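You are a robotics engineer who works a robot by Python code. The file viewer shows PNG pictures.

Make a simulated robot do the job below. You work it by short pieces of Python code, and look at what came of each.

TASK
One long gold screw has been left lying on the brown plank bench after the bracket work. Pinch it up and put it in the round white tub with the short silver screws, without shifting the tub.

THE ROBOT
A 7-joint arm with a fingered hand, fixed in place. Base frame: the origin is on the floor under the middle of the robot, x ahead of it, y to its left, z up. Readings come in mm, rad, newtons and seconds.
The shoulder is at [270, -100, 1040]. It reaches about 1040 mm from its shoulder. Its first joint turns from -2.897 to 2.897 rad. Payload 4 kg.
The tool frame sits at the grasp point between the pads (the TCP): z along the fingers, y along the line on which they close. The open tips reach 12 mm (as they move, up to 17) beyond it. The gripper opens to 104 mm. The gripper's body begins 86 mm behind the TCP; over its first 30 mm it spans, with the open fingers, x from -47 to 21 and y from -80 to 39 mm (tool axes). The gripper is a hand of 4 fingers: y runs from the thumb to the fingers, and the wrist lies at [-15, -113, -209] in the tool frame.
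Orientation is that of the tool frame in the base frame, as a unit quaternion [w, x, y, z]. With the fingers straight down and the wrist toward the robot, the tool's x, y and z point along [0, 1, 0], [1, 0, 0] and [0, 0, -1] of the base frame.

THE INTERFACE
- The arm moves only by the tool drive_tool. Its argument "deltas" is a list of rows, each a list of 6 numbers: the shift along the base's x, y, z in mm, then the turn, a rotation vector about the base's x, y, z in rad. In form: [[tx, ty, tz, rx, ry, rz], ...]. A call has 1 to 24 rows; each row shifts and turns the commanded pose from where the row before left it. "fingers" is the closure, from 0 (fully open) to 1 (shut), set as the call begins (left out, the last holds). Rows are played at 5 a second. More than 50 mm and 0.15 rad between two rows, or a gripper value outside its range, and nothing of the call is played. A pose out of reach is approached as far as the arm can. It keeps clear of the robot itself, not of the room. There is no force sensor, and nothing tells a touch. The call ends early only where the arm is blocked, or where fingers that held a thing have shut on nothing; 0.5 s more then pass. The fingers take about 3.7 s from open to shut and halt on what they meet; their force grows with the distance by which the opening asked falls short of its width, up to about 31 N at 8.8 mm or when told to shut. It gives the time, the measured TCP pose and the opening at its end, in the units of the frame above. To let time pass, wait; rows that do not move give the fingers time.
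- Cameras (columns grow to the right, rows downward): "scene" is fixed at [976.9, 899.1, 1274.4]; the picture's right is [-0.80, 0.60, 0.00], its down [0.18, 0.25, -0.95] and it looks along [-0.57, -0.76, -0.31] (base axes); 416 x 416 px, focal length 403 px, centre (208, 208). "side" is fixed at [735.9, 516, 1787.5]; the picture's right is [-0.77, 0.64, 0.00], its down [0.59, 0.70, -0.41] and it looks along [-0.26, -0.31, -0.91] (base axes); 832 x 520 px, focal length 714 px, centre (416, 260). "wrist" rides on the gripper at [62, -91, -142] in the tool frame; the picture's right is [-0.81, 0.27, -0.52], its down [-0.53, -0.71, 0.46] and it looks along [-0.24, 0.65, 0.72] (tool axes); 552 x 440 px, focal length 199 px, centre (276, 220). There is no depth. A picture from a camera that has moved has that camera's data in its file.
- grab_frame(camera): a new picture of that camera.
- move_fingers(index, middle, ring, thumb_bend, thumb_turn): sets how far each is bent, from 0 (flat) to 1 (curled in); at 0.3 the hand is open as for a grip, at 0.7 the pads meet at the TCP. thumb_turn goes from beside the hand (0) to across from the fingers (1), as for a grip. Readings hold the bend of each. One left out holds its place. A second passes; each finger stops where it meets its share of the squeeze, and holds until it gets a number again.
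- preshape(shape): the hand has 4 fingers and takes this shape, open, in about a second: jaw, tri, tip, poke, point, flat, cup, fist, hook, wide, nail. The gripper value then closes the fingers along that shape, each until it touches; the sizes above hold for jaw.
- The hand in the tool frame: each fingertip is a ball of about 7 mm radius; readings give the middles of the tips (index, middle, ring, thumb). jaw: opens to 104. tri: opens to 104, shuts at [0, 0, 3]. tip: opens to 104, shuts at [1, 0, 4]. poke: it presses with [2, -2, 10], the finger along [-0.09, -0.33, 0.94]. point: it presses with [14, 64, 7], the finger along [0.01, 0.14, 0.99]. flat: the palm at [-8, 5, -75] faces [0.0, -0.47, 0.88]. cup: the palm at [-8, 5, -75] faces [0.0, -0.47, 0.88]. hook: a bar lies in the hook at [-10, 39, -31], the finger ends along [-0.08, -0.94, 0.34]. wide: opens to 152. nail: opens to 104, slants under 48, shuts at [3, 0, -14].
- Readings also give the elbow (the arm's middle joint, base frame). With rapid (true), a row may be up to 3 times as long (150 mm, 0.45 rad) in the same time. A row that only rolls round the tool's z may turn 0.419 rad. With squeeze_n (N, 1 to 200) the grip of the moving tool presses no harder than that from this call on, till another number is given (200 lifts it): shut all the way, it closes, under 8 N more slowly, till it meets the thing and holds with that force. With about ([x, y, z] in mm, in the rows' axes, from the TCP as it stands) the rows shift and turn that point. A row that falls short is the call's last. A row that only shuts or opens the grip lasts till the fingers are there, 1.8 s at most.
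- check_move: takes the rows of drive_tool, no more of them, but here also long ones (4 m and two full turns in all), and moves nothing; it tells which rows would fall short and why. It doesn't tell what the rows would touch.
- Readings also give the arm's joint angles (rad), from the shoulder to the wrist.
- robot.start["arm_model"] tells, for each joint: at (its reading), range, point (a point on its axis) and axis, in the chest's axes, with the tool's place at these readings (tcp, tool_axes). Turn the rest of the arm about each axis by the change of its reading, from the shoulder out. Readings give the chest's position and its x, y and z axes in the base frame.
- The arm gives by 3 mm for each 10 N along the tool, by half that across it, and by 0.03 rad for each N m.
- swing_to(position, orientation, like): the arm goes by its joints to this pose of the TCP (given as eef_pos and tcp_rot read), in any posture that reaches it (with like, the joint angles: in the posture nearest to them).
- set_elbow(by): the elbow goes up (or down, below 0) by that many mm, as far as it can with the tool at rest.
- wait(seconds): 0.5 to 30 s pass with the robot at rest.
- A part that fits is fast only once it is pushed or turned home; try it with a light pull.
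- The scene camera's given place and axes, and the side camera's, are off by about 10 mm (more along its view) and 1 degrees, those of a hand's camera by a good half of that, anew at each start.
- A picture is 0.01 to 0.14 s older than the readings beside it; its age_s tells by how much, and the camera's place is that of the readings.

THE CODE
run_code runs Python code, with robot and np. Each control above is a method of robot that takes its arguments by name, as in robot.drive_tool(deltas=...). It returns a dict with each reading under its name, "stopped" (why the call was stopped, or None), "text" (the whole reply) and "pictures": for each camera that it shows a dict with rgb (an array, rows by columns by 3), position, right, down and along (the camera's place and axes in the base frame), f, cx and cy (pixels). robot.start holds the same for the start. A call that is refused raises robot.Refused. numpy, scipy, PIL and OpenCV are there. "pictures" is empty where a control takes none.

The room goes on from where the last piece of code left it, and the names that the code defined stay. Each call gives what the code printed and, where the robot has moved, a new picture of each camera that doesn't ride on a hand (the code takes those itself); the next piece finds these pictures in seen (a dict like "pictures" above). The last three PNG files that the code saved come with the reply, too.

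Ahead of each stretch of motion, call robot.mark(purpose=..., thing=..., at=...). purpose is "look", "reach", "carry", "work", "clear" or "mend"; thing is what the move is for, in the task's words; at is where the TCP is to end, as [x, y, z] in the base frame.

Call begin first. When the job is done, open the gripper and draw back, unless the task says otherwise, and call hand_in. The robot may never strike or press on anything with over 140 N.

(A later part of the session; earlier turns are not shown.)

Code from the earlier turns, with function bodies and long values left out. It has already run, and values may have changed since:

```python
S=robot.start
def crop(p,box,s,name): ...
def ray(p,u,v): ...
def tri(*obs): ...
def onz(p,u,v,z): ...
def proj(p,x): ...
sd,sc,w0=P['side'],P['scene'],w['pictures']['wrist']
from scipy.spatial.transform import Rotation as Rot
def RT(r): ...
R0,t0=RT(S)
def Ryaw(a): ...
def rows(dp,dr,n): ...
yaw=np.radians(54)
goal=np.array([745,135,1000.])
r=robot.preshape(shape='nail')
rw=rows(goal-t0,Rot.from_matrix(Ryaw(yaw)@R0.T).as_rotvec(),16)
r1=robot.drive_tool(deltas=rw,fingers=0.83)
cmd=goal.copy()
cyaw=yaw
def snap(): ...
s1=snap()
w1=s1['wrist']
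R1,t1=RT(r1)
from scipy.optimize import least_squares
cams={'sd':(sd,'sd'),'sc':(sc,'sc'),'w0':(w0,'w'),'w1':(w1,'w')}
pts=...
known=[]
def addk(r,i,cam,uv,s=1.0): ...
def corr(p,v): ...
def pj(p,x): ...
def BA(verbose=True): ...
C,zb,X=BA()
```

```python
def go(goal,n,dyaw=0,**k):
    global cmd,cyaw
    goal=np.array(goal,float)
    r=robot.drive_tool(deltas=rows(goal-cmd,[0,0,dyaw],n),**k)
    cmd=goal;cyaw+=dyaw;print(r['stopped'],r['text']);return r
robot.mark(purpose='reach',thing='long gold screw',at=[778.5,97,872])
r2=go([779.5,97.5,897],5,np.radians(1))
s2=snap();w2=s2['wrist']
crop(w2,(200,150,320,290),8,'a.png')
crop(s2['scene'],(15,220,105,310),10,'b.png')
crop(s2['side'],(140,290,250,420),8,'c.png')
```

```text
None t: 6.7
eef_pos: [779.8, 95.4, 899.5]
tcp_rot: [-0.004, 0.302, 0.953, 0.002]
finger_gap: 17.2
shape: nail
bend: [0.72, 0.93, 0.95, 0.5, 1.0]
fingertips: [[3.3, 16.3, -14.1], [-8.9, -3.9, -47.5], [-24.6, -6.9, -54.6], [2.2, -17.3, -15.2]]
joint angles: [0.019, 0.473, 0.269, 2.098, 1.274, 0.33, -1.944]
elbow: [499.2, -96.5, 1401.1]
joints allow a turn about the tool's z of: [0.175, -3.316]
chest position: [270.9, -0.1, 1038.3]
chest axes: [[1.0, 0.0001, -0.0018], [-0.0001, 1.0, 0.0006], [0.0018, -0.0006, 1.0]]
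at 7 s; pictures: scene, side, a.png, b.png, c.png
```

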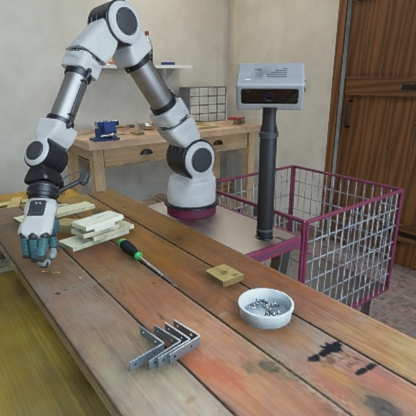

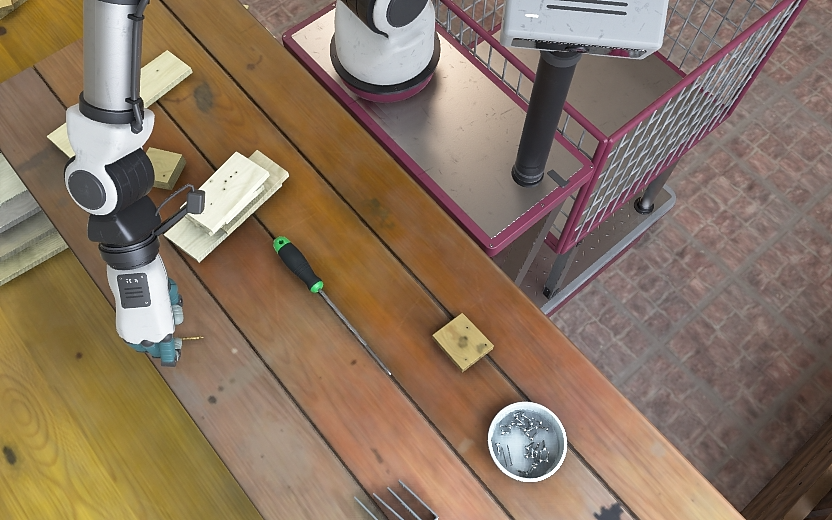

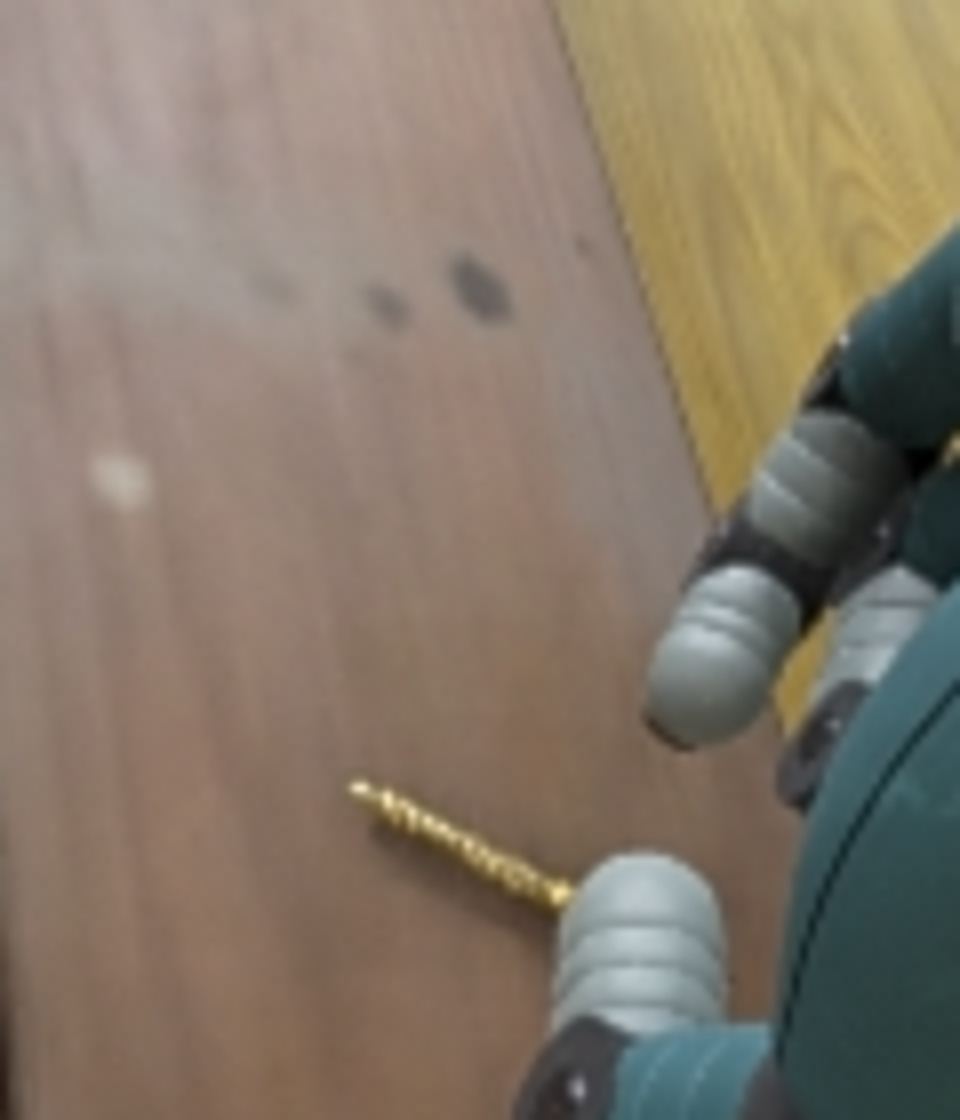

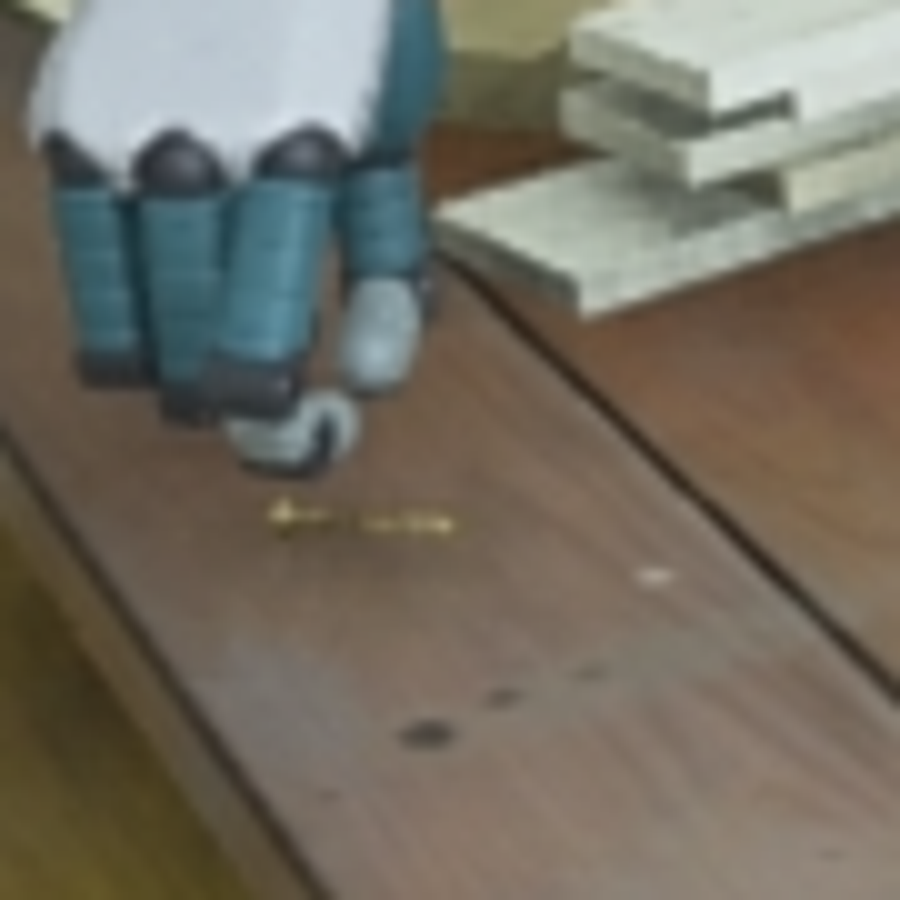

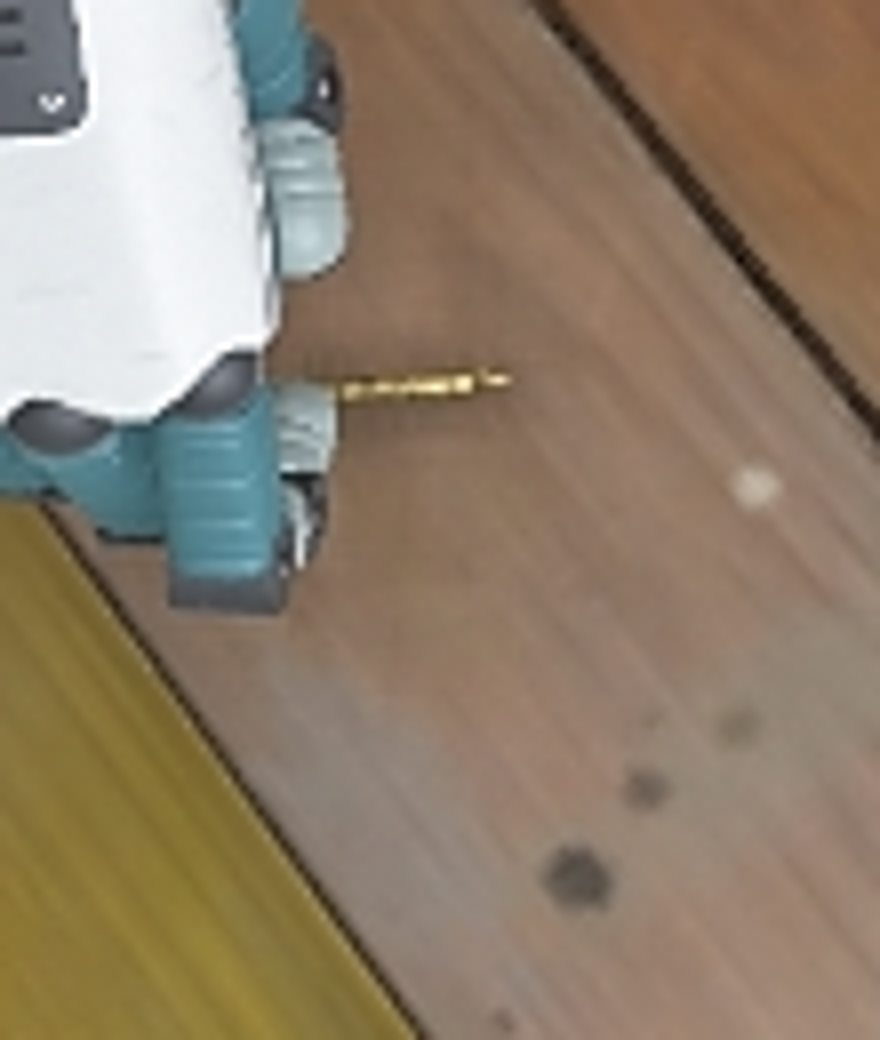

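```python
cams['w2']=(w2,'w')
for n,(a,b) in {'tip':(347,785),'white':(121,481),'big':(480,289),'small':(387,305),'third':(275,290)}.items():
    pts[n][1]['w2']=(200+a/8,150+b/8)
addk(r2,3,'sc',(15+37.8,220+35.8));addk(r2,0,'sc',(15+32.6,220+42.6))
addk(r2,3,'sd',(140+295/8,290+228/8));addk(r2,0,'sd',(140+293/8,290+425/8))
C,zb,X=BA()
g=robot.grab_frame(camera='wrist');print({k:v for k,v in g.items() if k!='pictures'})
R2,t2=RT(r2)
ft=np.array([R2@f+t2 for f in r2['fingertips']]);mid=(ft[0]+ft[3])/2
G=X['head']*0.56+X['tip']*0.44
print(mid,G,R2.T@(G-mid),Ryaw(cyaw).T@(G-mid))
print(w2['position'],R2.T@(w2['position']-t2),R1.T@(w1['position']-t1))
```

```text
cost 12.387776045267657 z 879.8102932193784 +- 0.9422754011234672
[[  4.51    3.822  -0.563   0.009   0.001   0.001]
 [  6.786  -0.44  -15.79   -0.005   0.011   0.009]
 [ -2.078  -0.842   0.096  -0.002   0.006   0.006]]
head [792.   86.9 884.4] [0.8 1.  1.3] {'sd': [-0.1, -0.1], 'sc': [-0.1, 0.0], 'w1': [-0.1, -0.1]}
tip [756.6 111.6 881.6] [0.7 0.8 1.1] {'sd': [-0.3, 0.1], 'sc': [0.5, -0.0], 'w1': [-0.3, -0.1], 'w2': [0.2, 0.1]}
white [735.9 152.4 879.8] [0.6 0.8 1. ] {'sd': [0.0, -0.1], 'sc': [-0.1, -0.1], 'w1': [0.2, -0.1], 'w2': [-0.1, 0.0]}
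big [794.5 188.5 879.9] [0.7 0.8 1. ] {'sd': [0.2, 0.1], 'sc': [-0.1, -0.0], 'w1': [0.2, 0.2], 'w2': [-0.1, 0.1]}
small [778.  183.4 879.8] [0.7 0.8 1. ] {'sd': [0.2, 0.1], 'sc': [-0.0, -0.2], 'w1': [0.2, 0.1], 'w2': [-0.1, 0.1]}
third [761.1 184.2 879.8] [0.7 0.8 1. ] {'sd': [0.1, -0.0], 'sc': [-0.2, 0.0], 'w1': [0.3, 0.4], 'w2': [-0.2, -0.3]}
sdtip [599.7 311.3 882.3] [0.8 0.9 1.3] {'sd': [-0.2, -0.5], 'sc': [0.1, 0.6], 'w1': [0.1, -0.3]}
b1 [475.6 310.  893.6] [1.3 1.3 2. ] {'sd': [-0.2, 0.0], 'sc': [0.4, -0.0]}
b2 [525.9 307.9 892.6] [1.1 1.2 1.9] {'sd': [0.0, -0.0], 'sc': [-0.1, 0.0]}
b3 [526.7 368.  893.5] [1.  1.  1.4] {'sd': [-0.0, 0.1], 'sc': [0.1, -0.1], 'w1': [-0.0, 0.1]}
b4 [473.9 370.5 893. ] [1.3 1.2 1.9] {'sd': [0.1, -0.0], 'sc': [-0.1, 0.0]}
patch [584.9 440.8 879.8] [1.  0.9 1. ] {'sd': [-0.1, 0.0], 'sc': [0.1, -0.1]}
ink [554.9 613.3 879.8] [1.7 1.1 1. ] {'w0': [0.0, 0.0], 'sc': [0.0, 0.0]}
ink2 [503.2 675.  879.8] [1.8 1.1 1. ] {'w0': [-0.0, -0.0], 'sc': [-0.0, -0.0]}
[('sd', [-0.3, 0.2]), ('sd', [1.0, 0.2]), ('sc', [-0.5, -0.4]), ('sc', [-0.1, 0.5]), ('sc', [-0.2, 0.2]), ('sc', [0.2, 0.1]), ('w1', [-0.4, -1.6]), ('w1', [-0.3, 1.5]), ('w0', [0.2, 0.8]), ('sc', [-0.8, -0.6]), ('sc', [-0.3, -0.1]), ('sd', [0.2, -0.2]), ('sd', [0.2, 0.2])]
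{'stopped': None, 'text': 'taken', 'taken': ''}
[777.35806507  96.48375479 914.17301705] [776.41805748  97.7763499  883.1819147 ] [ 1.23898128  0.47198152 31.00395136] [ 1.51141124  0.51966572 30.99110235]
[ 677.4   54.  1043.7] [  61.13864881  -92.62002335 -143.79484308] [  61.21711627  -92.90266159 -144.4192513 ]
at 7 s; pictures: none, as the robot has not moved
```

```python
robot.mark(purpose='reach',thing='long gold screw',at=[778.6,98.3,870.5])
r3=go([778.6,98.3,870.5],4)
s3=snap();w3=s3['wrist']
crop(w3,(220,170,320,290),9,'a.png')
crop(s3['scene'],(20,235,90,305),13,'b.png')
crop(s3['side'],(150,300,230,380),11,'c.png')
R3,t3=RT(r3);print(w3['position'],R3.T@(w3['position']-t3))
```

```text
None t: 7.9
eef_pos: [778.2, 97.9, 873.4]
tcp_rot: [-0.003, 0.302, 0.953, 0.002]
finger_gap: 17.8
shape: nail
bend: [0.73, 0.93, 0.95, 0.5, 1.0]
fingertips: [[3.3, 16.3, -14.1], [-8.9, -3.9, -47.5], [-24.6, -6.9, -54.6], [2.2, -17.3, -15.2]]
joint angles: [0.047, 0.531, 0.311, 2.112, 1.44, 0.286, -2.135]
elbow: [515.5, -99.2, 1383.6]
joints allow a turn about the tool's z of: [0.0, -3.316]
chest position: [270.8, -0.1, 1038.3]
chest axes: [[1.0, 0.0, -0.0018], [0.0, 1.0, 0.0005], [0.0018, -0.0005, 1.0]]
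[ 676.6   57.7 1016.1] [  60.89137185  -91.09408841 -142.46402315]
at 8 s; pictures: scene, side, a.png, b.png, c.png
```

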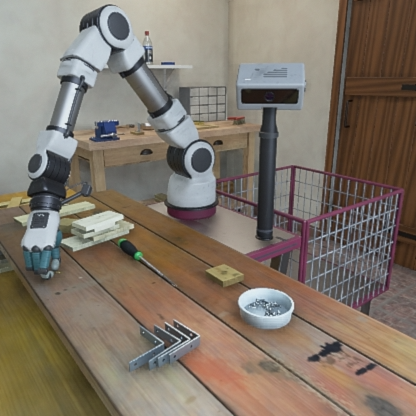

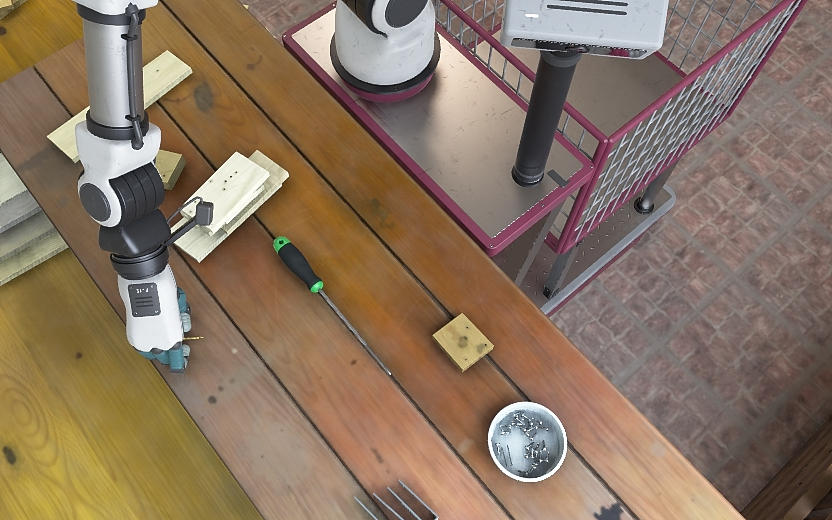

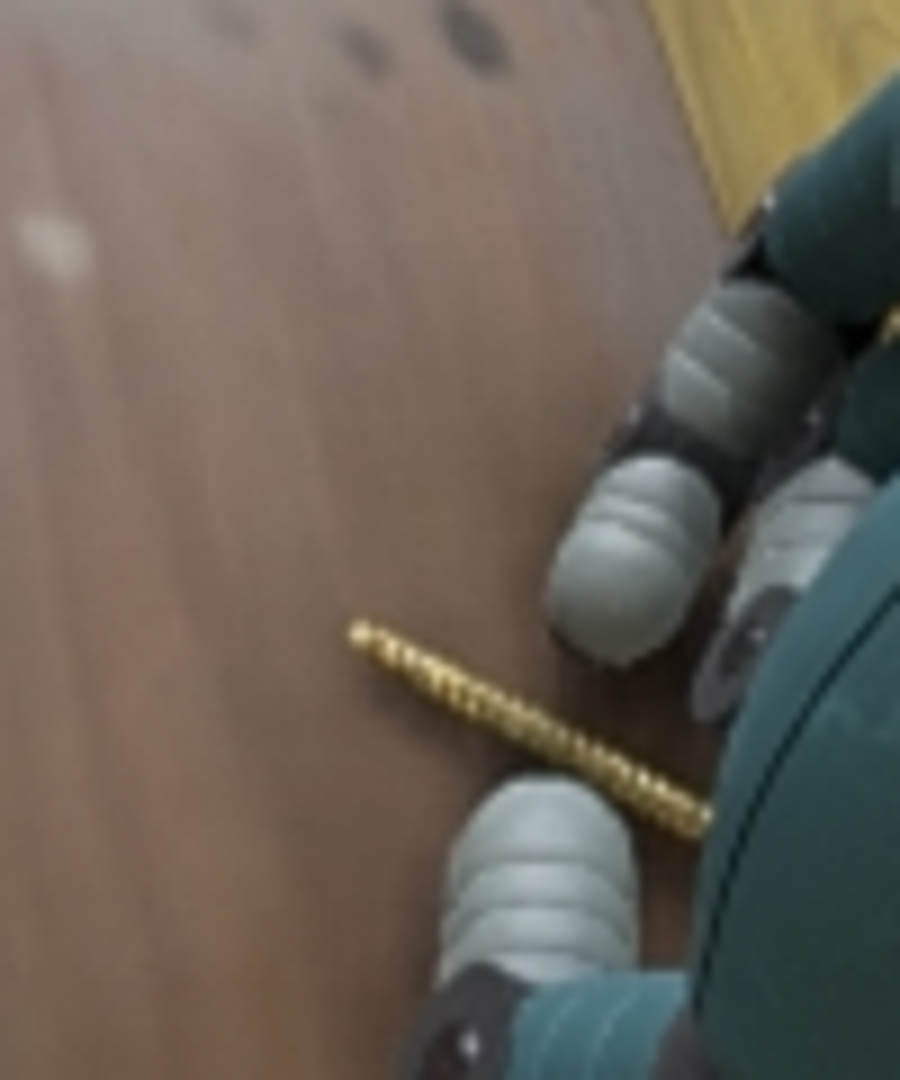

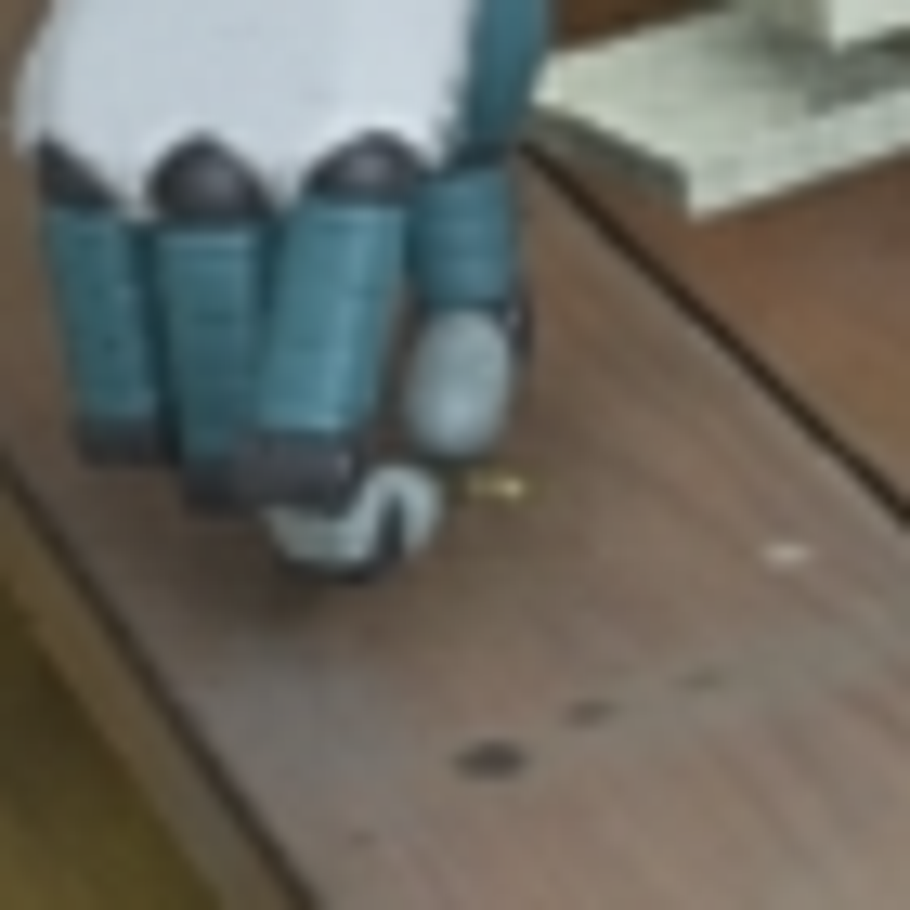

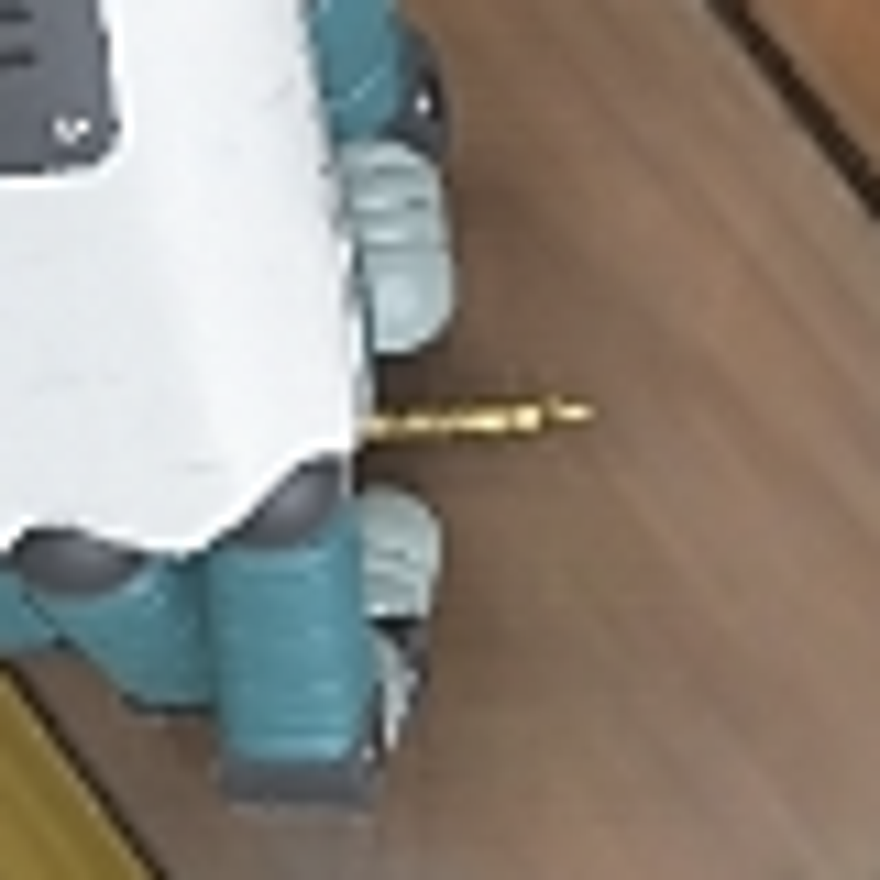

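```python
cams['w3']=(w3,'w')
for n,(a,b) in {'tip':(346,627),'white':(55,246),'big':(474,38),'small':(365,50)}.items():
    pts[n][1]['w3']=(220+a/9,170+b/9)
addk(r3,3,'sc',(20+457/13,235+410/13));addk(r3,0,'sc',(20+398/13,235+510/13))
addk(r3,3,'sd',(150+390/11,300+288/11));addk(r3,0,'sd',(150+385/11,300+543/11))
C,zb,X=BA()
print([(R3@f+t3).round(1) for f in r3['fingertips']])
```

```text
cost 13.576459919327789 z 880.0043797883628 +- 0.8326493467598926
[[  4.637   3.784  -0.634   0.009   0.001   0.001]
 [  7.136  -0.328 -15.847  -0.005   0.01    0.009]
 [ -2.044  -0.477   0.124  -0.      0.007   0.006]]
head [792.1  87.  884.6] [0.7 0.9 1.2] {'sd': [-0.0, -0.1], 'sc': [-0.1, 0.0], 'w1': [-0.1, -0.1]}
tip [756.7 111.8 881.9] [0.6 0.7 1. ] {'sd': [-0.3, 0.1], 'sc': [0.6, -0.1], 'w1': [-0.3, -0.1], 'w2': [0.2, -0.1], 'w3': [0.0, 0.2]}
white [736.1 152.5 880. ] [0.6 0.7 0.8] {'sd': [-0.0, -0.1], 'sc': [-0.1, -0.0], 'w1': [0.3, -0.2], 'w2': [-0.1, -0.0], 'w3': [-0.1, 0.1]}
big [794.6 188.5 880.1] [0.6 0.7 0.9] {'sd': [0.2, 0.1], 'sc': [-0.1, -0.0], 'w1': [0.1, 0.2], 'w2': [-0.1, 0.1], 'w3': [0.1, -0.1]}
small [778.1 183.5 880. ] [0.6 0.7 0.9] {'sd': [0.2, 0.1], 'sc': [0.0, -0.2], 'w1': [0.2, 0.1], 'w2': [-0.1, 0.1], 'w3': [0.1, 0.0]}
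third [761.3 184.3 880. ] [0.6 0.7 0.9] {'sd': [0.1, 0.0], 'sc': [-0.2, 0.0], 'w1': [0.3, 0.4], 'w2': [-0.2, -0.3]}
sdtip [599.8 311.3 882.5] [0.8 0.9 1.3] {'sd': [-0.2, -0.5], 'sc': [0.1, 0.6], 'w1': [0.1, -0.3]}
b1 [475.8 310.  893.7] [1.2 1.3 2. ] {'sd': [-0.2, 0.0], 'sc': [0.4, -0.0]}
b2 [526.  307.9 892.7] [1.1 1.2 1.8] {'sd': [0.0, -0.0], 'sc': [-0.0, 0.0]}
b3 [526.8 368.1 893.6] [1.  0.9 1.3] {'sd': [-0.0, 0.1], 'sc': [0.1, -0.1], 'w1': [-0.0, 0.1]}
b4 [474.  370.5 893.1] [1.2 1.1 1.8] {'sd': [0.0, -0.0], 'sc': [-0.1, 0.0]}
patch [585.  440.8 880. ] [1.  0.8 0.9] {'sd': [-0.1, 0.0], 'sc': [0.1, -0.1]}
ink [555.1 613.4 880. ] [1.7 1.1 0.9] {'w0': [-0.0, 0.0], 'sc': [-0.0, 0.0]}
ink2 [503.5 675.1 880. ] [1.8 1.1 0.9] {'w0': [-0.1, -0.0], 'sc': [-0.0, -0.0]}
[('sd', [-0.2, 0.2]), ('sd', [1.0, 0.2]), ('sc', [-0.5, -0.4]), ('sc', [-0.1, 0.5]), ('sc', [-0.2, 0.3]), ('sc', [0.3, 0.2]), ('w1', [-0.5, -1.7]), ('w1', [-0.4, 1.4]), ('w0', [0.1, 0.8]), ('sc', [-0.7, -0.6]), ('sc', [-0.3, -0.0]), ('sd', [0.3, -0.3]), ('sd', [0.3, 0.1]), ('sc', [-0.4, -0.1]), ('sc', [-0.5, -0.1]), ('sd', [-0.3, -0.6]), ('sd', [0.1, 0.7])]
[array([785. , 113. , 887.6]), array([783.4,  89.3, 920.8]), array([794.6,  77.8, 927.8]), array([766.5,  84.9, 888.6])]
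at 8 s; pictures: none, as the robot has not moved
```

```python
robot.mark(purpose='reach',thing='long gold screw',at=[778.6,98.3,868])
r4=go([778.6,98.3,868.2],1)
r5=go(cmd,1,fingers=1.0,squeeze_n=5)
s5=snap();w5=s5['wrist']
crop(w5,(220,170,320,290),9,'a.png')
crop(s5['scene'],(20,235,90,305),13,'b.png')
crop(s5['side'],(150,300,230,380),11,'c.png')
```

```text
None t: 8.5
eef_pos: [777.8, 97.5, 873.0]
tcp_rot: [-0.002, 0.302, 0.953, 0.003]
finger_gap: 18.5
shape: nail
bend: [0.73, 0.93, 0.95, 0.5, 1.0]
fingertips: [[3.3, 16.3, -14.1], [-8.9, -3.9, -47.5], [-24.6, -6.9, -54.6], [1.8, -15.6, -14.8]]
joint angles: [0.052, 0.532, 0.316, 2.114, 1.452, 0.286, -2.15]
elbow: [518.0, -99.6, 1388.0]
joints allow a turn about the tool's z of: [0.0, -3.316]
chest position: [270.7, -0.1, 1038.4]
chest axes: [[1.0, 0.0, -0.0016], [0.0, 1.0, 0.0006], [0.0016, -0.0006, 1.0]]
None t: 10.6
eef_pos: [777.1, 99.0, 871.5]
tcp_rot: [-0.002, 0.302, 0.953, 0.003]
finger_gap: 2.6
shape: nail
bend: [0.77, 0.97, 0.99, 1.0, 1.0]
fingertips: [[4.8, 4.2, -15.1], [-9.1, -3.8, -52.9], [-24.9, -7.1, -60.5], [2.8, -11.4, -16.5]]
joint angles: [0.051, 0.534, 0.316, 2.112, 1.452, 0.284, -2.149]
elbow: [518.1, -100.5, 1386.2]
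joints allow a turn about the tool's z of: [0.0, -3.316]
chest position: [270.7, -0.1, 1038.4]
chest axes: [[1.0, 0.0, -0.0017], [0.0, 1.0, 0.0006], [0.0017, -0.0006, 1.0]]
at 11 s; pictures: scene, side, a.png, b.png, c.png
```

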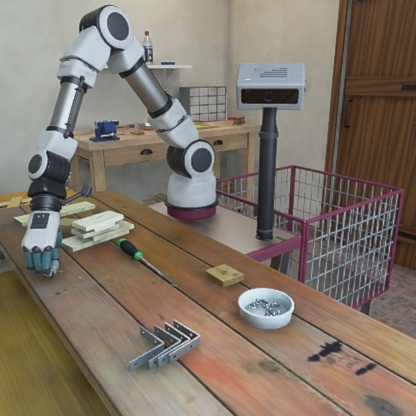

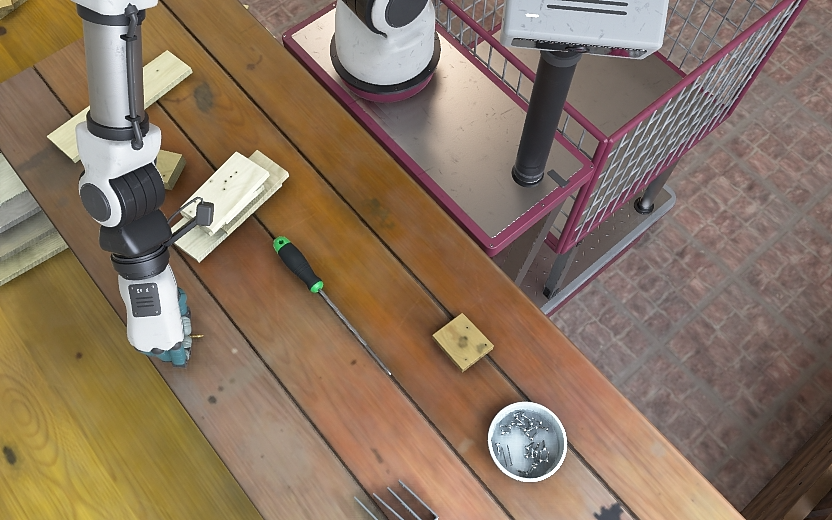

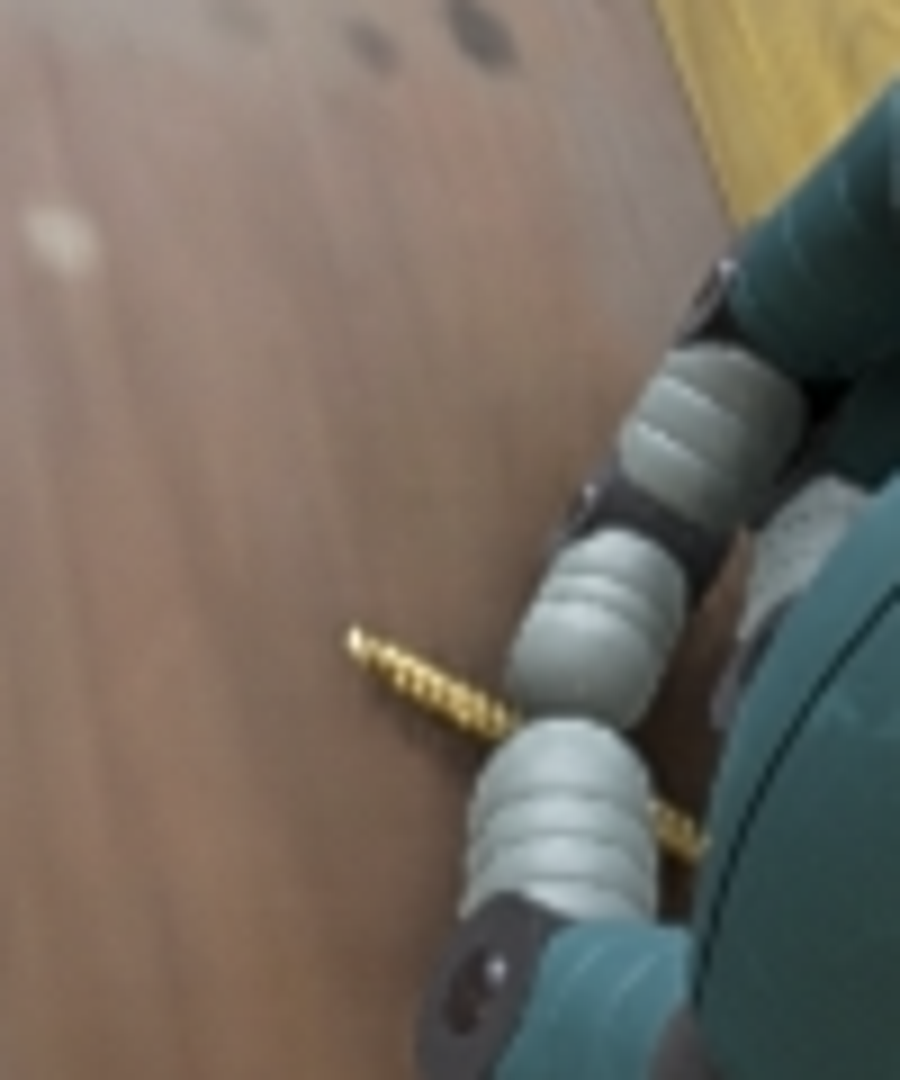

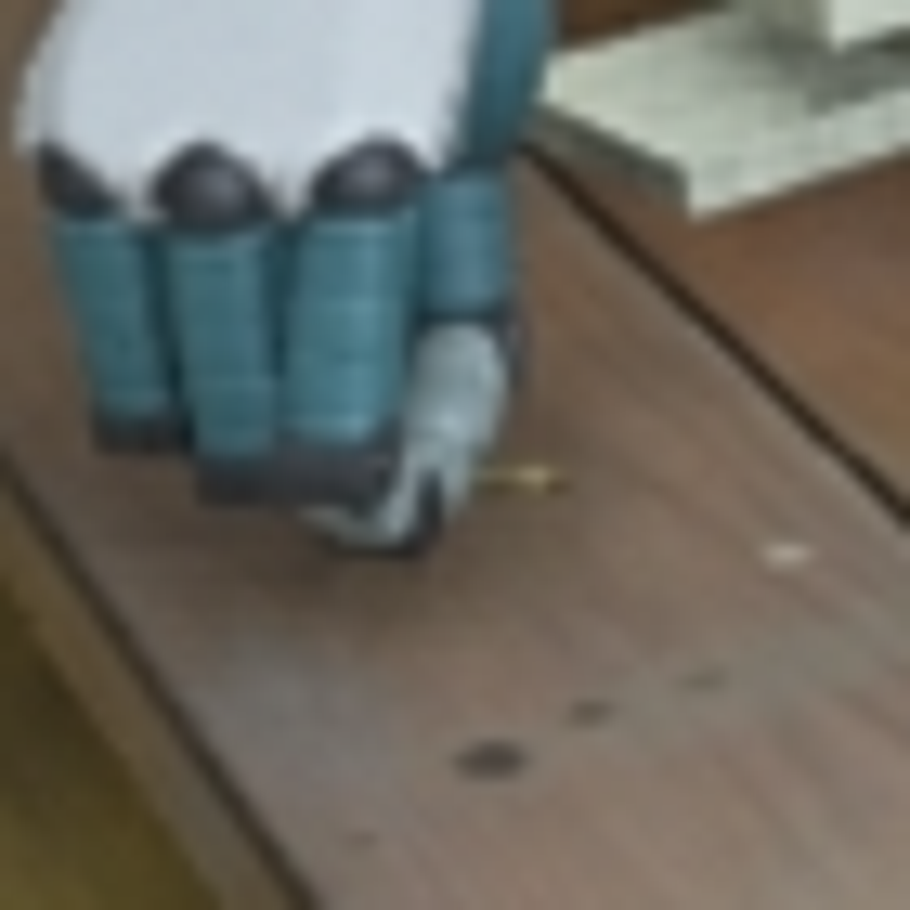

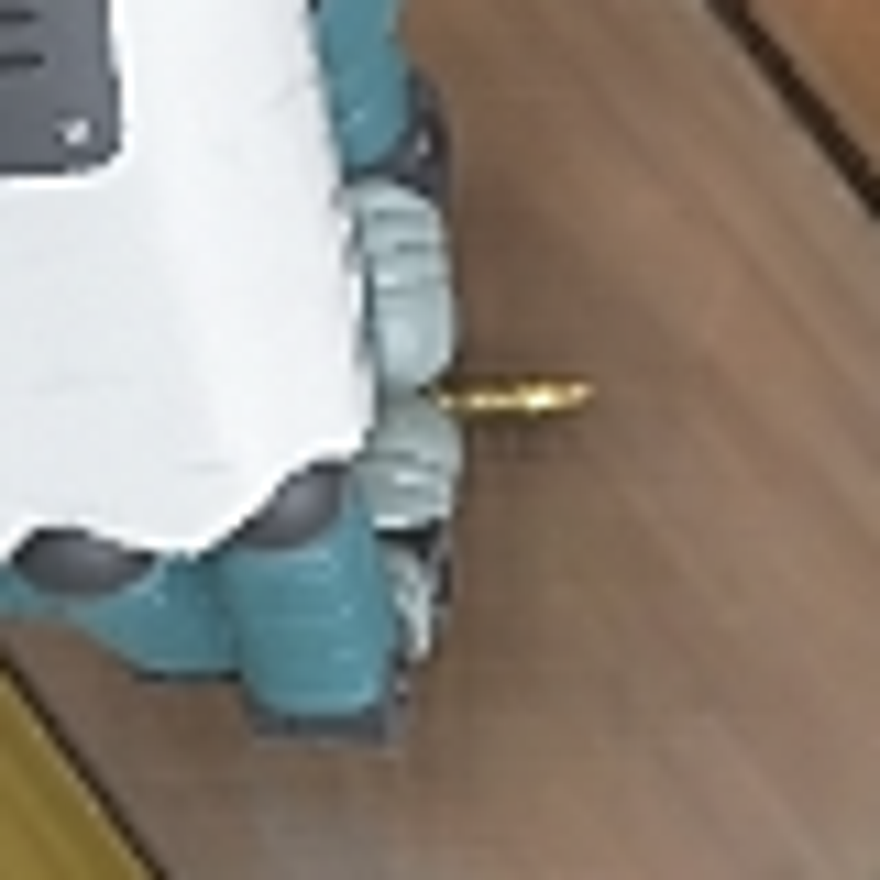

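```python
robot.mark(purpose='carry',thing='long gold screw',at=[778.6,98.3,908.2])
r6=robot.drive_tool(deltas=[[0,0,8,0,0,0]]*5);cmd=cmd+[0,0,40];print(r6['stopped'],r6['text'])
s6=snap();w6=s6['wrist']
crop(w6,(220,170,320,290),9,'a.png')
crop(s6['scene'],(20,220,90,290),13,'b.png')
crop(s6['side'],(140,300,220,380),11,'c.png')
```

```text
None t: 12.1
eef_pos: [776.3, 98.3, 910.0]
tcp_rot: [-0.003, 0.302, 0.953, 0.002]
finger_gap: 0.0
shape: nail
bend: [0.77, 0.99, 1.0, 1.0, 1.0]
fingertips: [[5.4, 3.9, -13.9], [-9.1, -2.9, -56.1], [-25.0, -4.9, -64.5], [2.8, -10.6, -15.6]]
joint angles: [-0.012, 0.447, 0.237, 2.1, 1.246, 0.349, -1.899]
elbow: [488.5, -87.7, 1404.3]
joints allow a turn about the tool's z of: [0.175, -3.316]
chest position: [270.8, -0.1, 1038.3]
chest axes: [[1.0, 0.0, -0.0018], [0.0, 1.0, 0.0005], [0.0018, -0.0005, 1.0]]
at 12 s; pictures: scene, side, a.png, b.png, c.png
```

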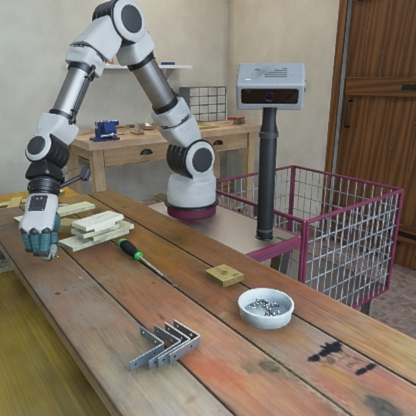

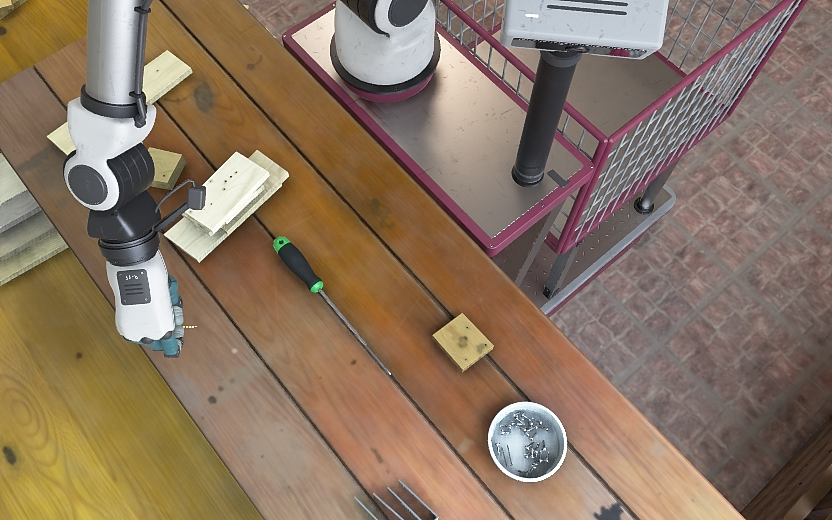

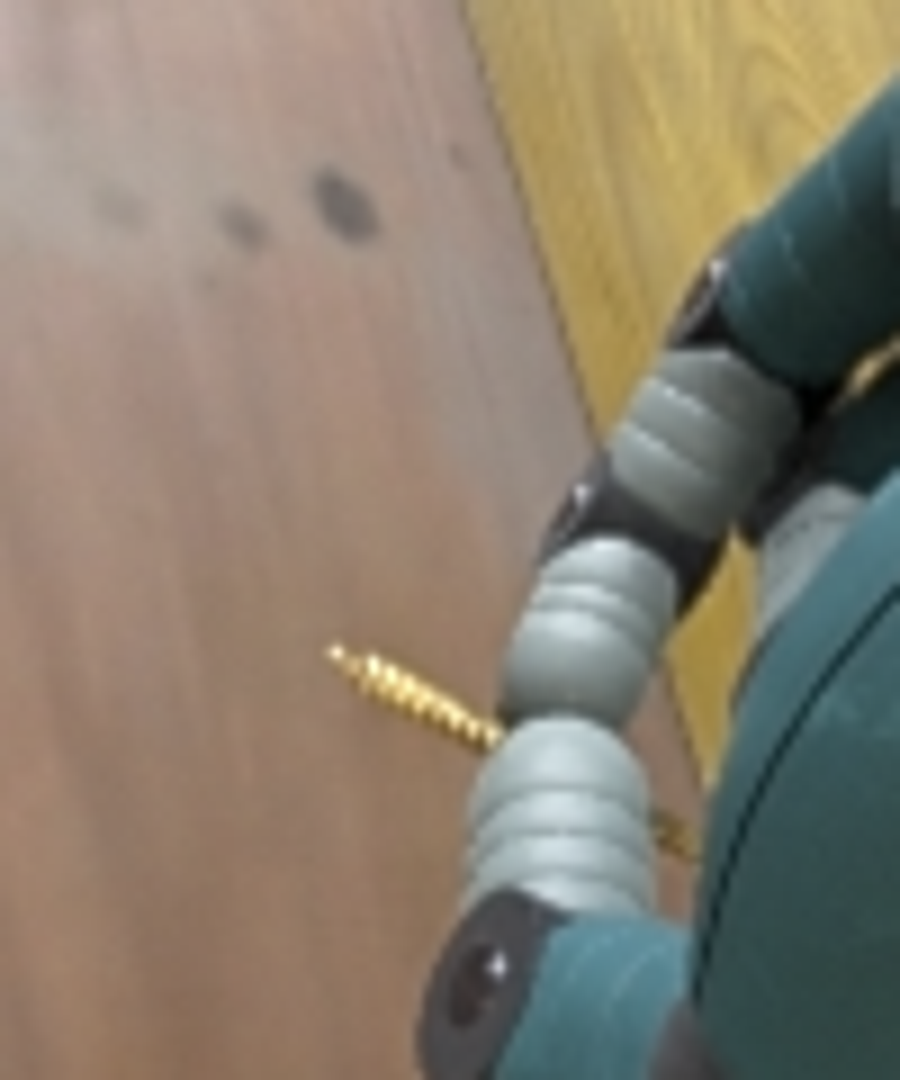

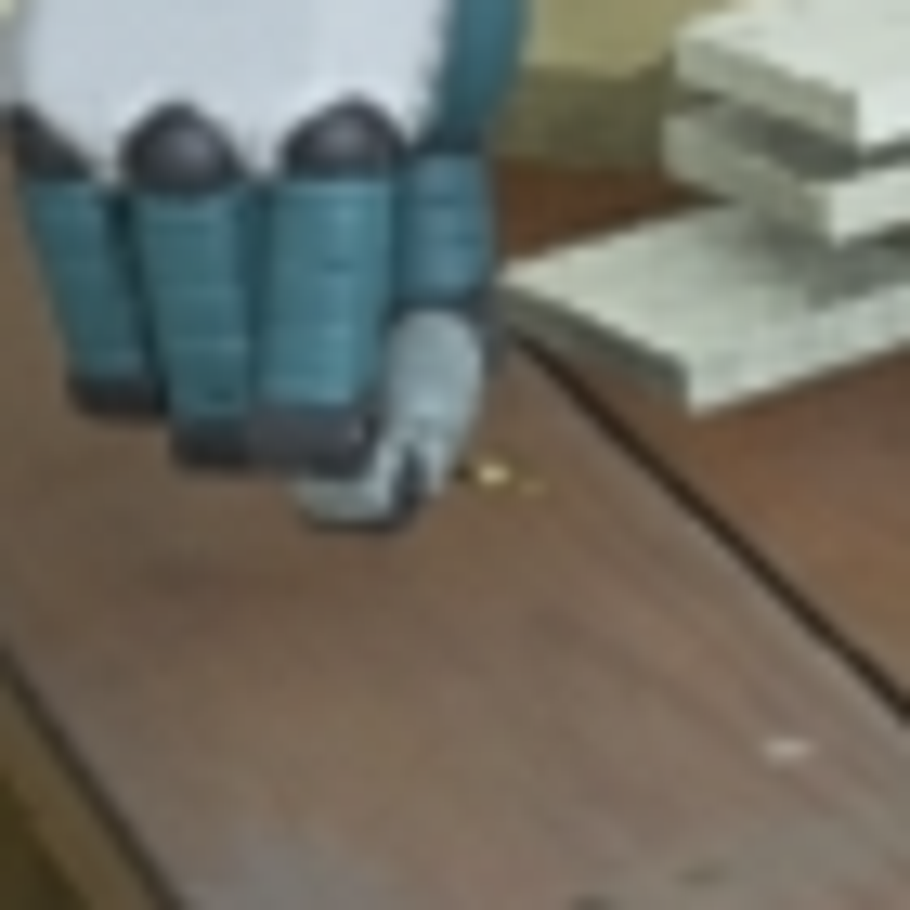

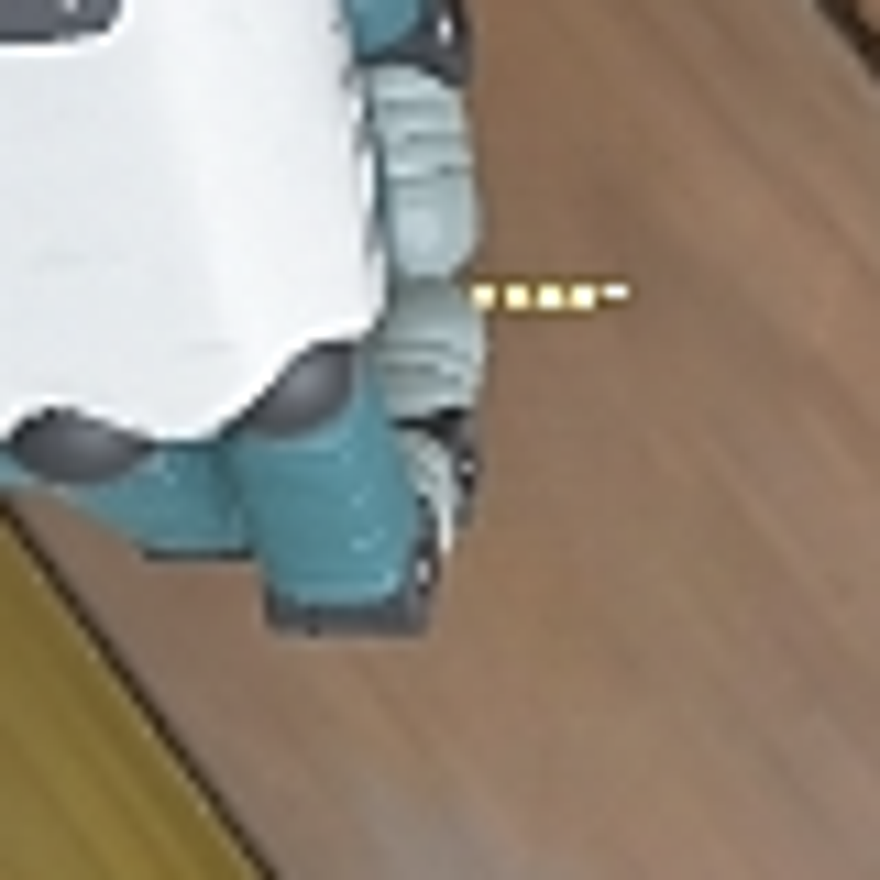

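```python
rs=[(420+a/5,300+b/5) for a,b in [(339,705),(736,710),(535,507),(540,911),(398,567),(677,568),(678,852),(398,850)]]
rc=[(190+a/8,250+b/8) for a,b in [(385,412),(832,440),(590,302),(630,543),(480,316),(740,338),(470,510),(780,508)]]
rw1=[(166/2,108/2),(100/2,44/2),(20/2,19/2),(120/2,130/2),(50/2,115/2)]
def rr(x):
    o=[]
    for c,L in(('sd',rs),('sc',rc),('w1',rw1)):
        for uv in L:
            oo,d=ray(C[c],*uv);p=oo+d*(x[2]-oo[2])/d[2];o.append(np.hypot(*(p[:2]-x[:2]))-x[3])
    return o
s=least_squares(rr,[528,489,904,49]);print(s.x.round(1),s.fun.round(1));tub=s.x
R6,t6=RT(r6)
k=tri((C['sd'],140+350/11,300+630/11),(C['sc'],20+305/13,220+440/13));print('index knuckle',k,R6.T@(k[0]-t6))
k=tri((C['sd'],150+300/11,300+805/11),(C['sc'],20+295/13,235+470/13));print('index knuckle open',k,R3.T@(k[0]-t3))
k=tri((C['sd'],140+220/11,300+555/11),(C['sc'],20+220/13,220+440/13));print('mid knuckle',k,R6.T@(k[0]-t6))
k=tri((C['sd'],150+425/11,300+100/11),(C['w3'],220+465/9,170+1055/9));print('thumb joint',k,R3.T@(k[0]-t3))
k=tri((C['sd'],140+630/11,300+291/11),(C['sc'],20+545/13,220+488/13));print('screw tip',k,R6.T@(k[0]-t6))
for dy in (0,-0.2,0.2):
    print(robot.check_move(deltas=[[-20,30,40,0,0,0],[-230,361,0,0,0,dy],[0,0,-60,0,0,0]])['text'])
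```

```text
[529.1 487.5 905.9  48.2] [-0.4  0.3  0.9 -0.6 -1.6  1.9 -1.7  0.3 -0.  -0.4  0.5  0.8  0.3 -1.2
  1.4 -0.5 -0.9  1.5 -0.4  1.1 -1.2]
index knuckle (array([798.5, 137.5, 946.5]), [0.5, 0.5]) [  4.68160624  44.90441994 -36.37864254]
index knuckle open (array([806.6, 144.7, 914. ]), [0.8, 0.8]) [  4.01878238  54.69638533 -40.46374699]
mid knuckle (array([805.8, 118.2, 941.6]), [0.0, 0.0]) [-12.43533628  33.32173368 -31.62031746]
thumb joint (array([750.2,  71.6, 895.4]), [0.1, 0.1]) [  7.89462351 -37.5824073  -22.02107129]
screw tip (array([755. , 108.6, 915.2]), [0.7, 0.7]) [23.38021544 -3.83739086 -5.04578608]
would fall short: row 3 (row 3: the arm would meet the robot's body; short by 10.0 mm and 0.0 rad; another posture of the arm reaches the last pose)
fingertips at the last pose, as now bent (base frame): [[525.0, 494.0, 904.0], [532.0, 481.0, 946.0], [544.0, 470.0, 955.0], [518.0, 482.0, 906.0]]
would fall short: row 3 (row 3: the arm would meet the robot's body; short by 40.0 mm and 0.0 rad; another posture of the arm reaches the last pose)
fingertips at the last pose, as now bent (base frame): [[526.0, 495.0, 904.0], [531.0, 480.0, 946.0], [540.0, 467.0, 955.0], [517.0, 483.0, 906.0]]
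every row is in reach
fingertips at the last pose, as now bent (base frame): [[524.0, 494.0, 904.0], [534.0, 482.0, 946.0], [548.0, 474.0, 955.0], [520.0, 480.0, 906.0]]
at 12 s; pictures: scene, side
```

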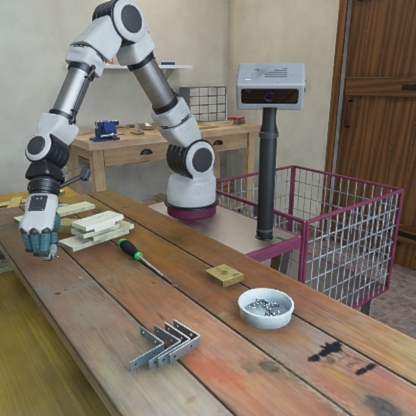

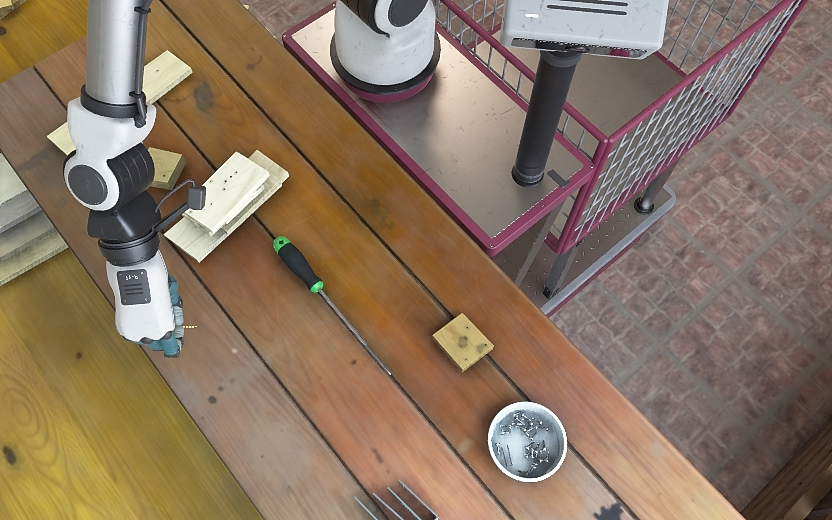

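```python
def carry_rows(goal,dyaw,n,arc):
    u=np.linspace(0,1,n+1);s=0.25*u+0.75*(3*u**2-2*u**3)
    Pp=cmd+np.outer(s,goal-cmd);Pp[:,2]+=arc*np.sin(np.pi*u)
    return [list(map(float,np.r_[Pp[i+1]-Pp[i],0,0,dyaw*(s[i+1]-s[i])])) for i in range(n)]
for dy in (0.4,0.6,0.8):
    Rg=Ryaw(cyaw+dy);goal=np.r_[tub[:2],922]+Rg@[-3,4.5,0]
    rw=carry_rows(goal,dy,18,35)
    print(dy,goal,robot.check_move(deltas=rw+[[0,0,-45,0,0,0],[0,0,170,0,0,0]])['text'])
```

```text
0.4 [532.95681017 491.22740419 922.        ] every row is in reach
fingertips at the last pose, as now bent (base frame): [[527.0, 495.0, 1063.0], [539.0, 485.0, 1105.0], [555.0, 480.0, 1114.0], [526.0, 481.0, 1065.0]]
0.6 [532.13009792 491.92213584 922.        ] every row is in reach
fingertips at the last pose, as now bent (base frame): [[525.0, 495.0, 1063.0], [539.0, 488.0, 1105.0], [555.0, 486.0, 1114.0], [527.0, 481.0, 1065.0]]
0.8 [531.18184301 492.43877674 922.        ] every row is in reach
fingertips at the last pose, as now bent (base frame): [[524.0, 494.0, 1063.0], [539.0, 490.0, 1105.0], [555.0, 491.0, 1114.0], [528.0, 481.0, 1065.0]]
at 12 s; pictures: scene, side
```

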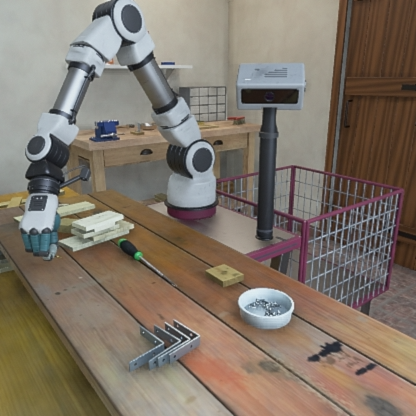

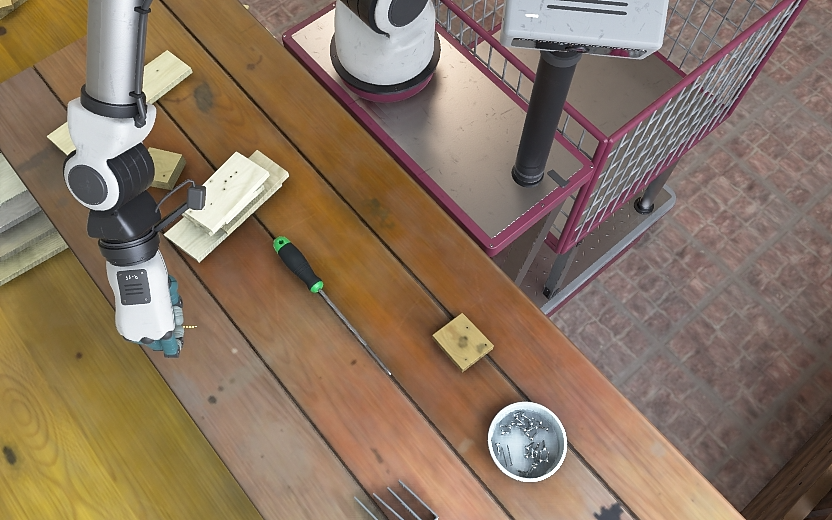

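```python
dy=0.6;Rg=Ryaw(cyaw+dy);goal=np.r_[tub[:2],922]+Rg@[-3,4.5,0]
robot.mark(purpose='carry',thing='long gold screw',at=goal.round(1).tolist())
r7=robot.drive_tool(deltas=carry_rows(goal,dy,18,35));cmd=goal;cyaw+=dy;print(r7['stopped'],r7['text'])
s7=snap();w7=s7['wrist']
crop(w7,(180,160,360,340),5,'a.png')
crop(s7['scene'],(210,220,320,340),8,'b.png')
crop(s7['side'],(465,380,595,510),7,'c.png')
```

```text
None t: 16.8
eef_pos: [530.0, 489.7, 922.6]
tcp_rot: [-0.002, 0.006, 1.0, -0.001]
finger_gap: 0.0
shape: nail
bend: [0.77, 0.97, 0.99, 0.5, 1.0]
fingertips: [[4.5, 1.9, -13.7], [-7.7, -2.6, -53.6], [-25.1, -6.4, -60.5], [3.1, -9.4, -15.4]]
joint angles: [-0.899, 0.572, 0.202, 1.812, 0.792, 0.279, -1.236]
elbow: [427.4, 111.4, 1373.2]
joints allow a turn about the tool's z of: [0.524, -2.967]
chest position: [272.1, 0.5, 1039.1]
chest axes: [[1.0, 0.0001, -0.0016], [-0.0001, 1.0, -0.0005], [0.0016, 0.0005, 1.0]]
at 17 s; pictures: scene, side, a.png, b.png, c.png
```

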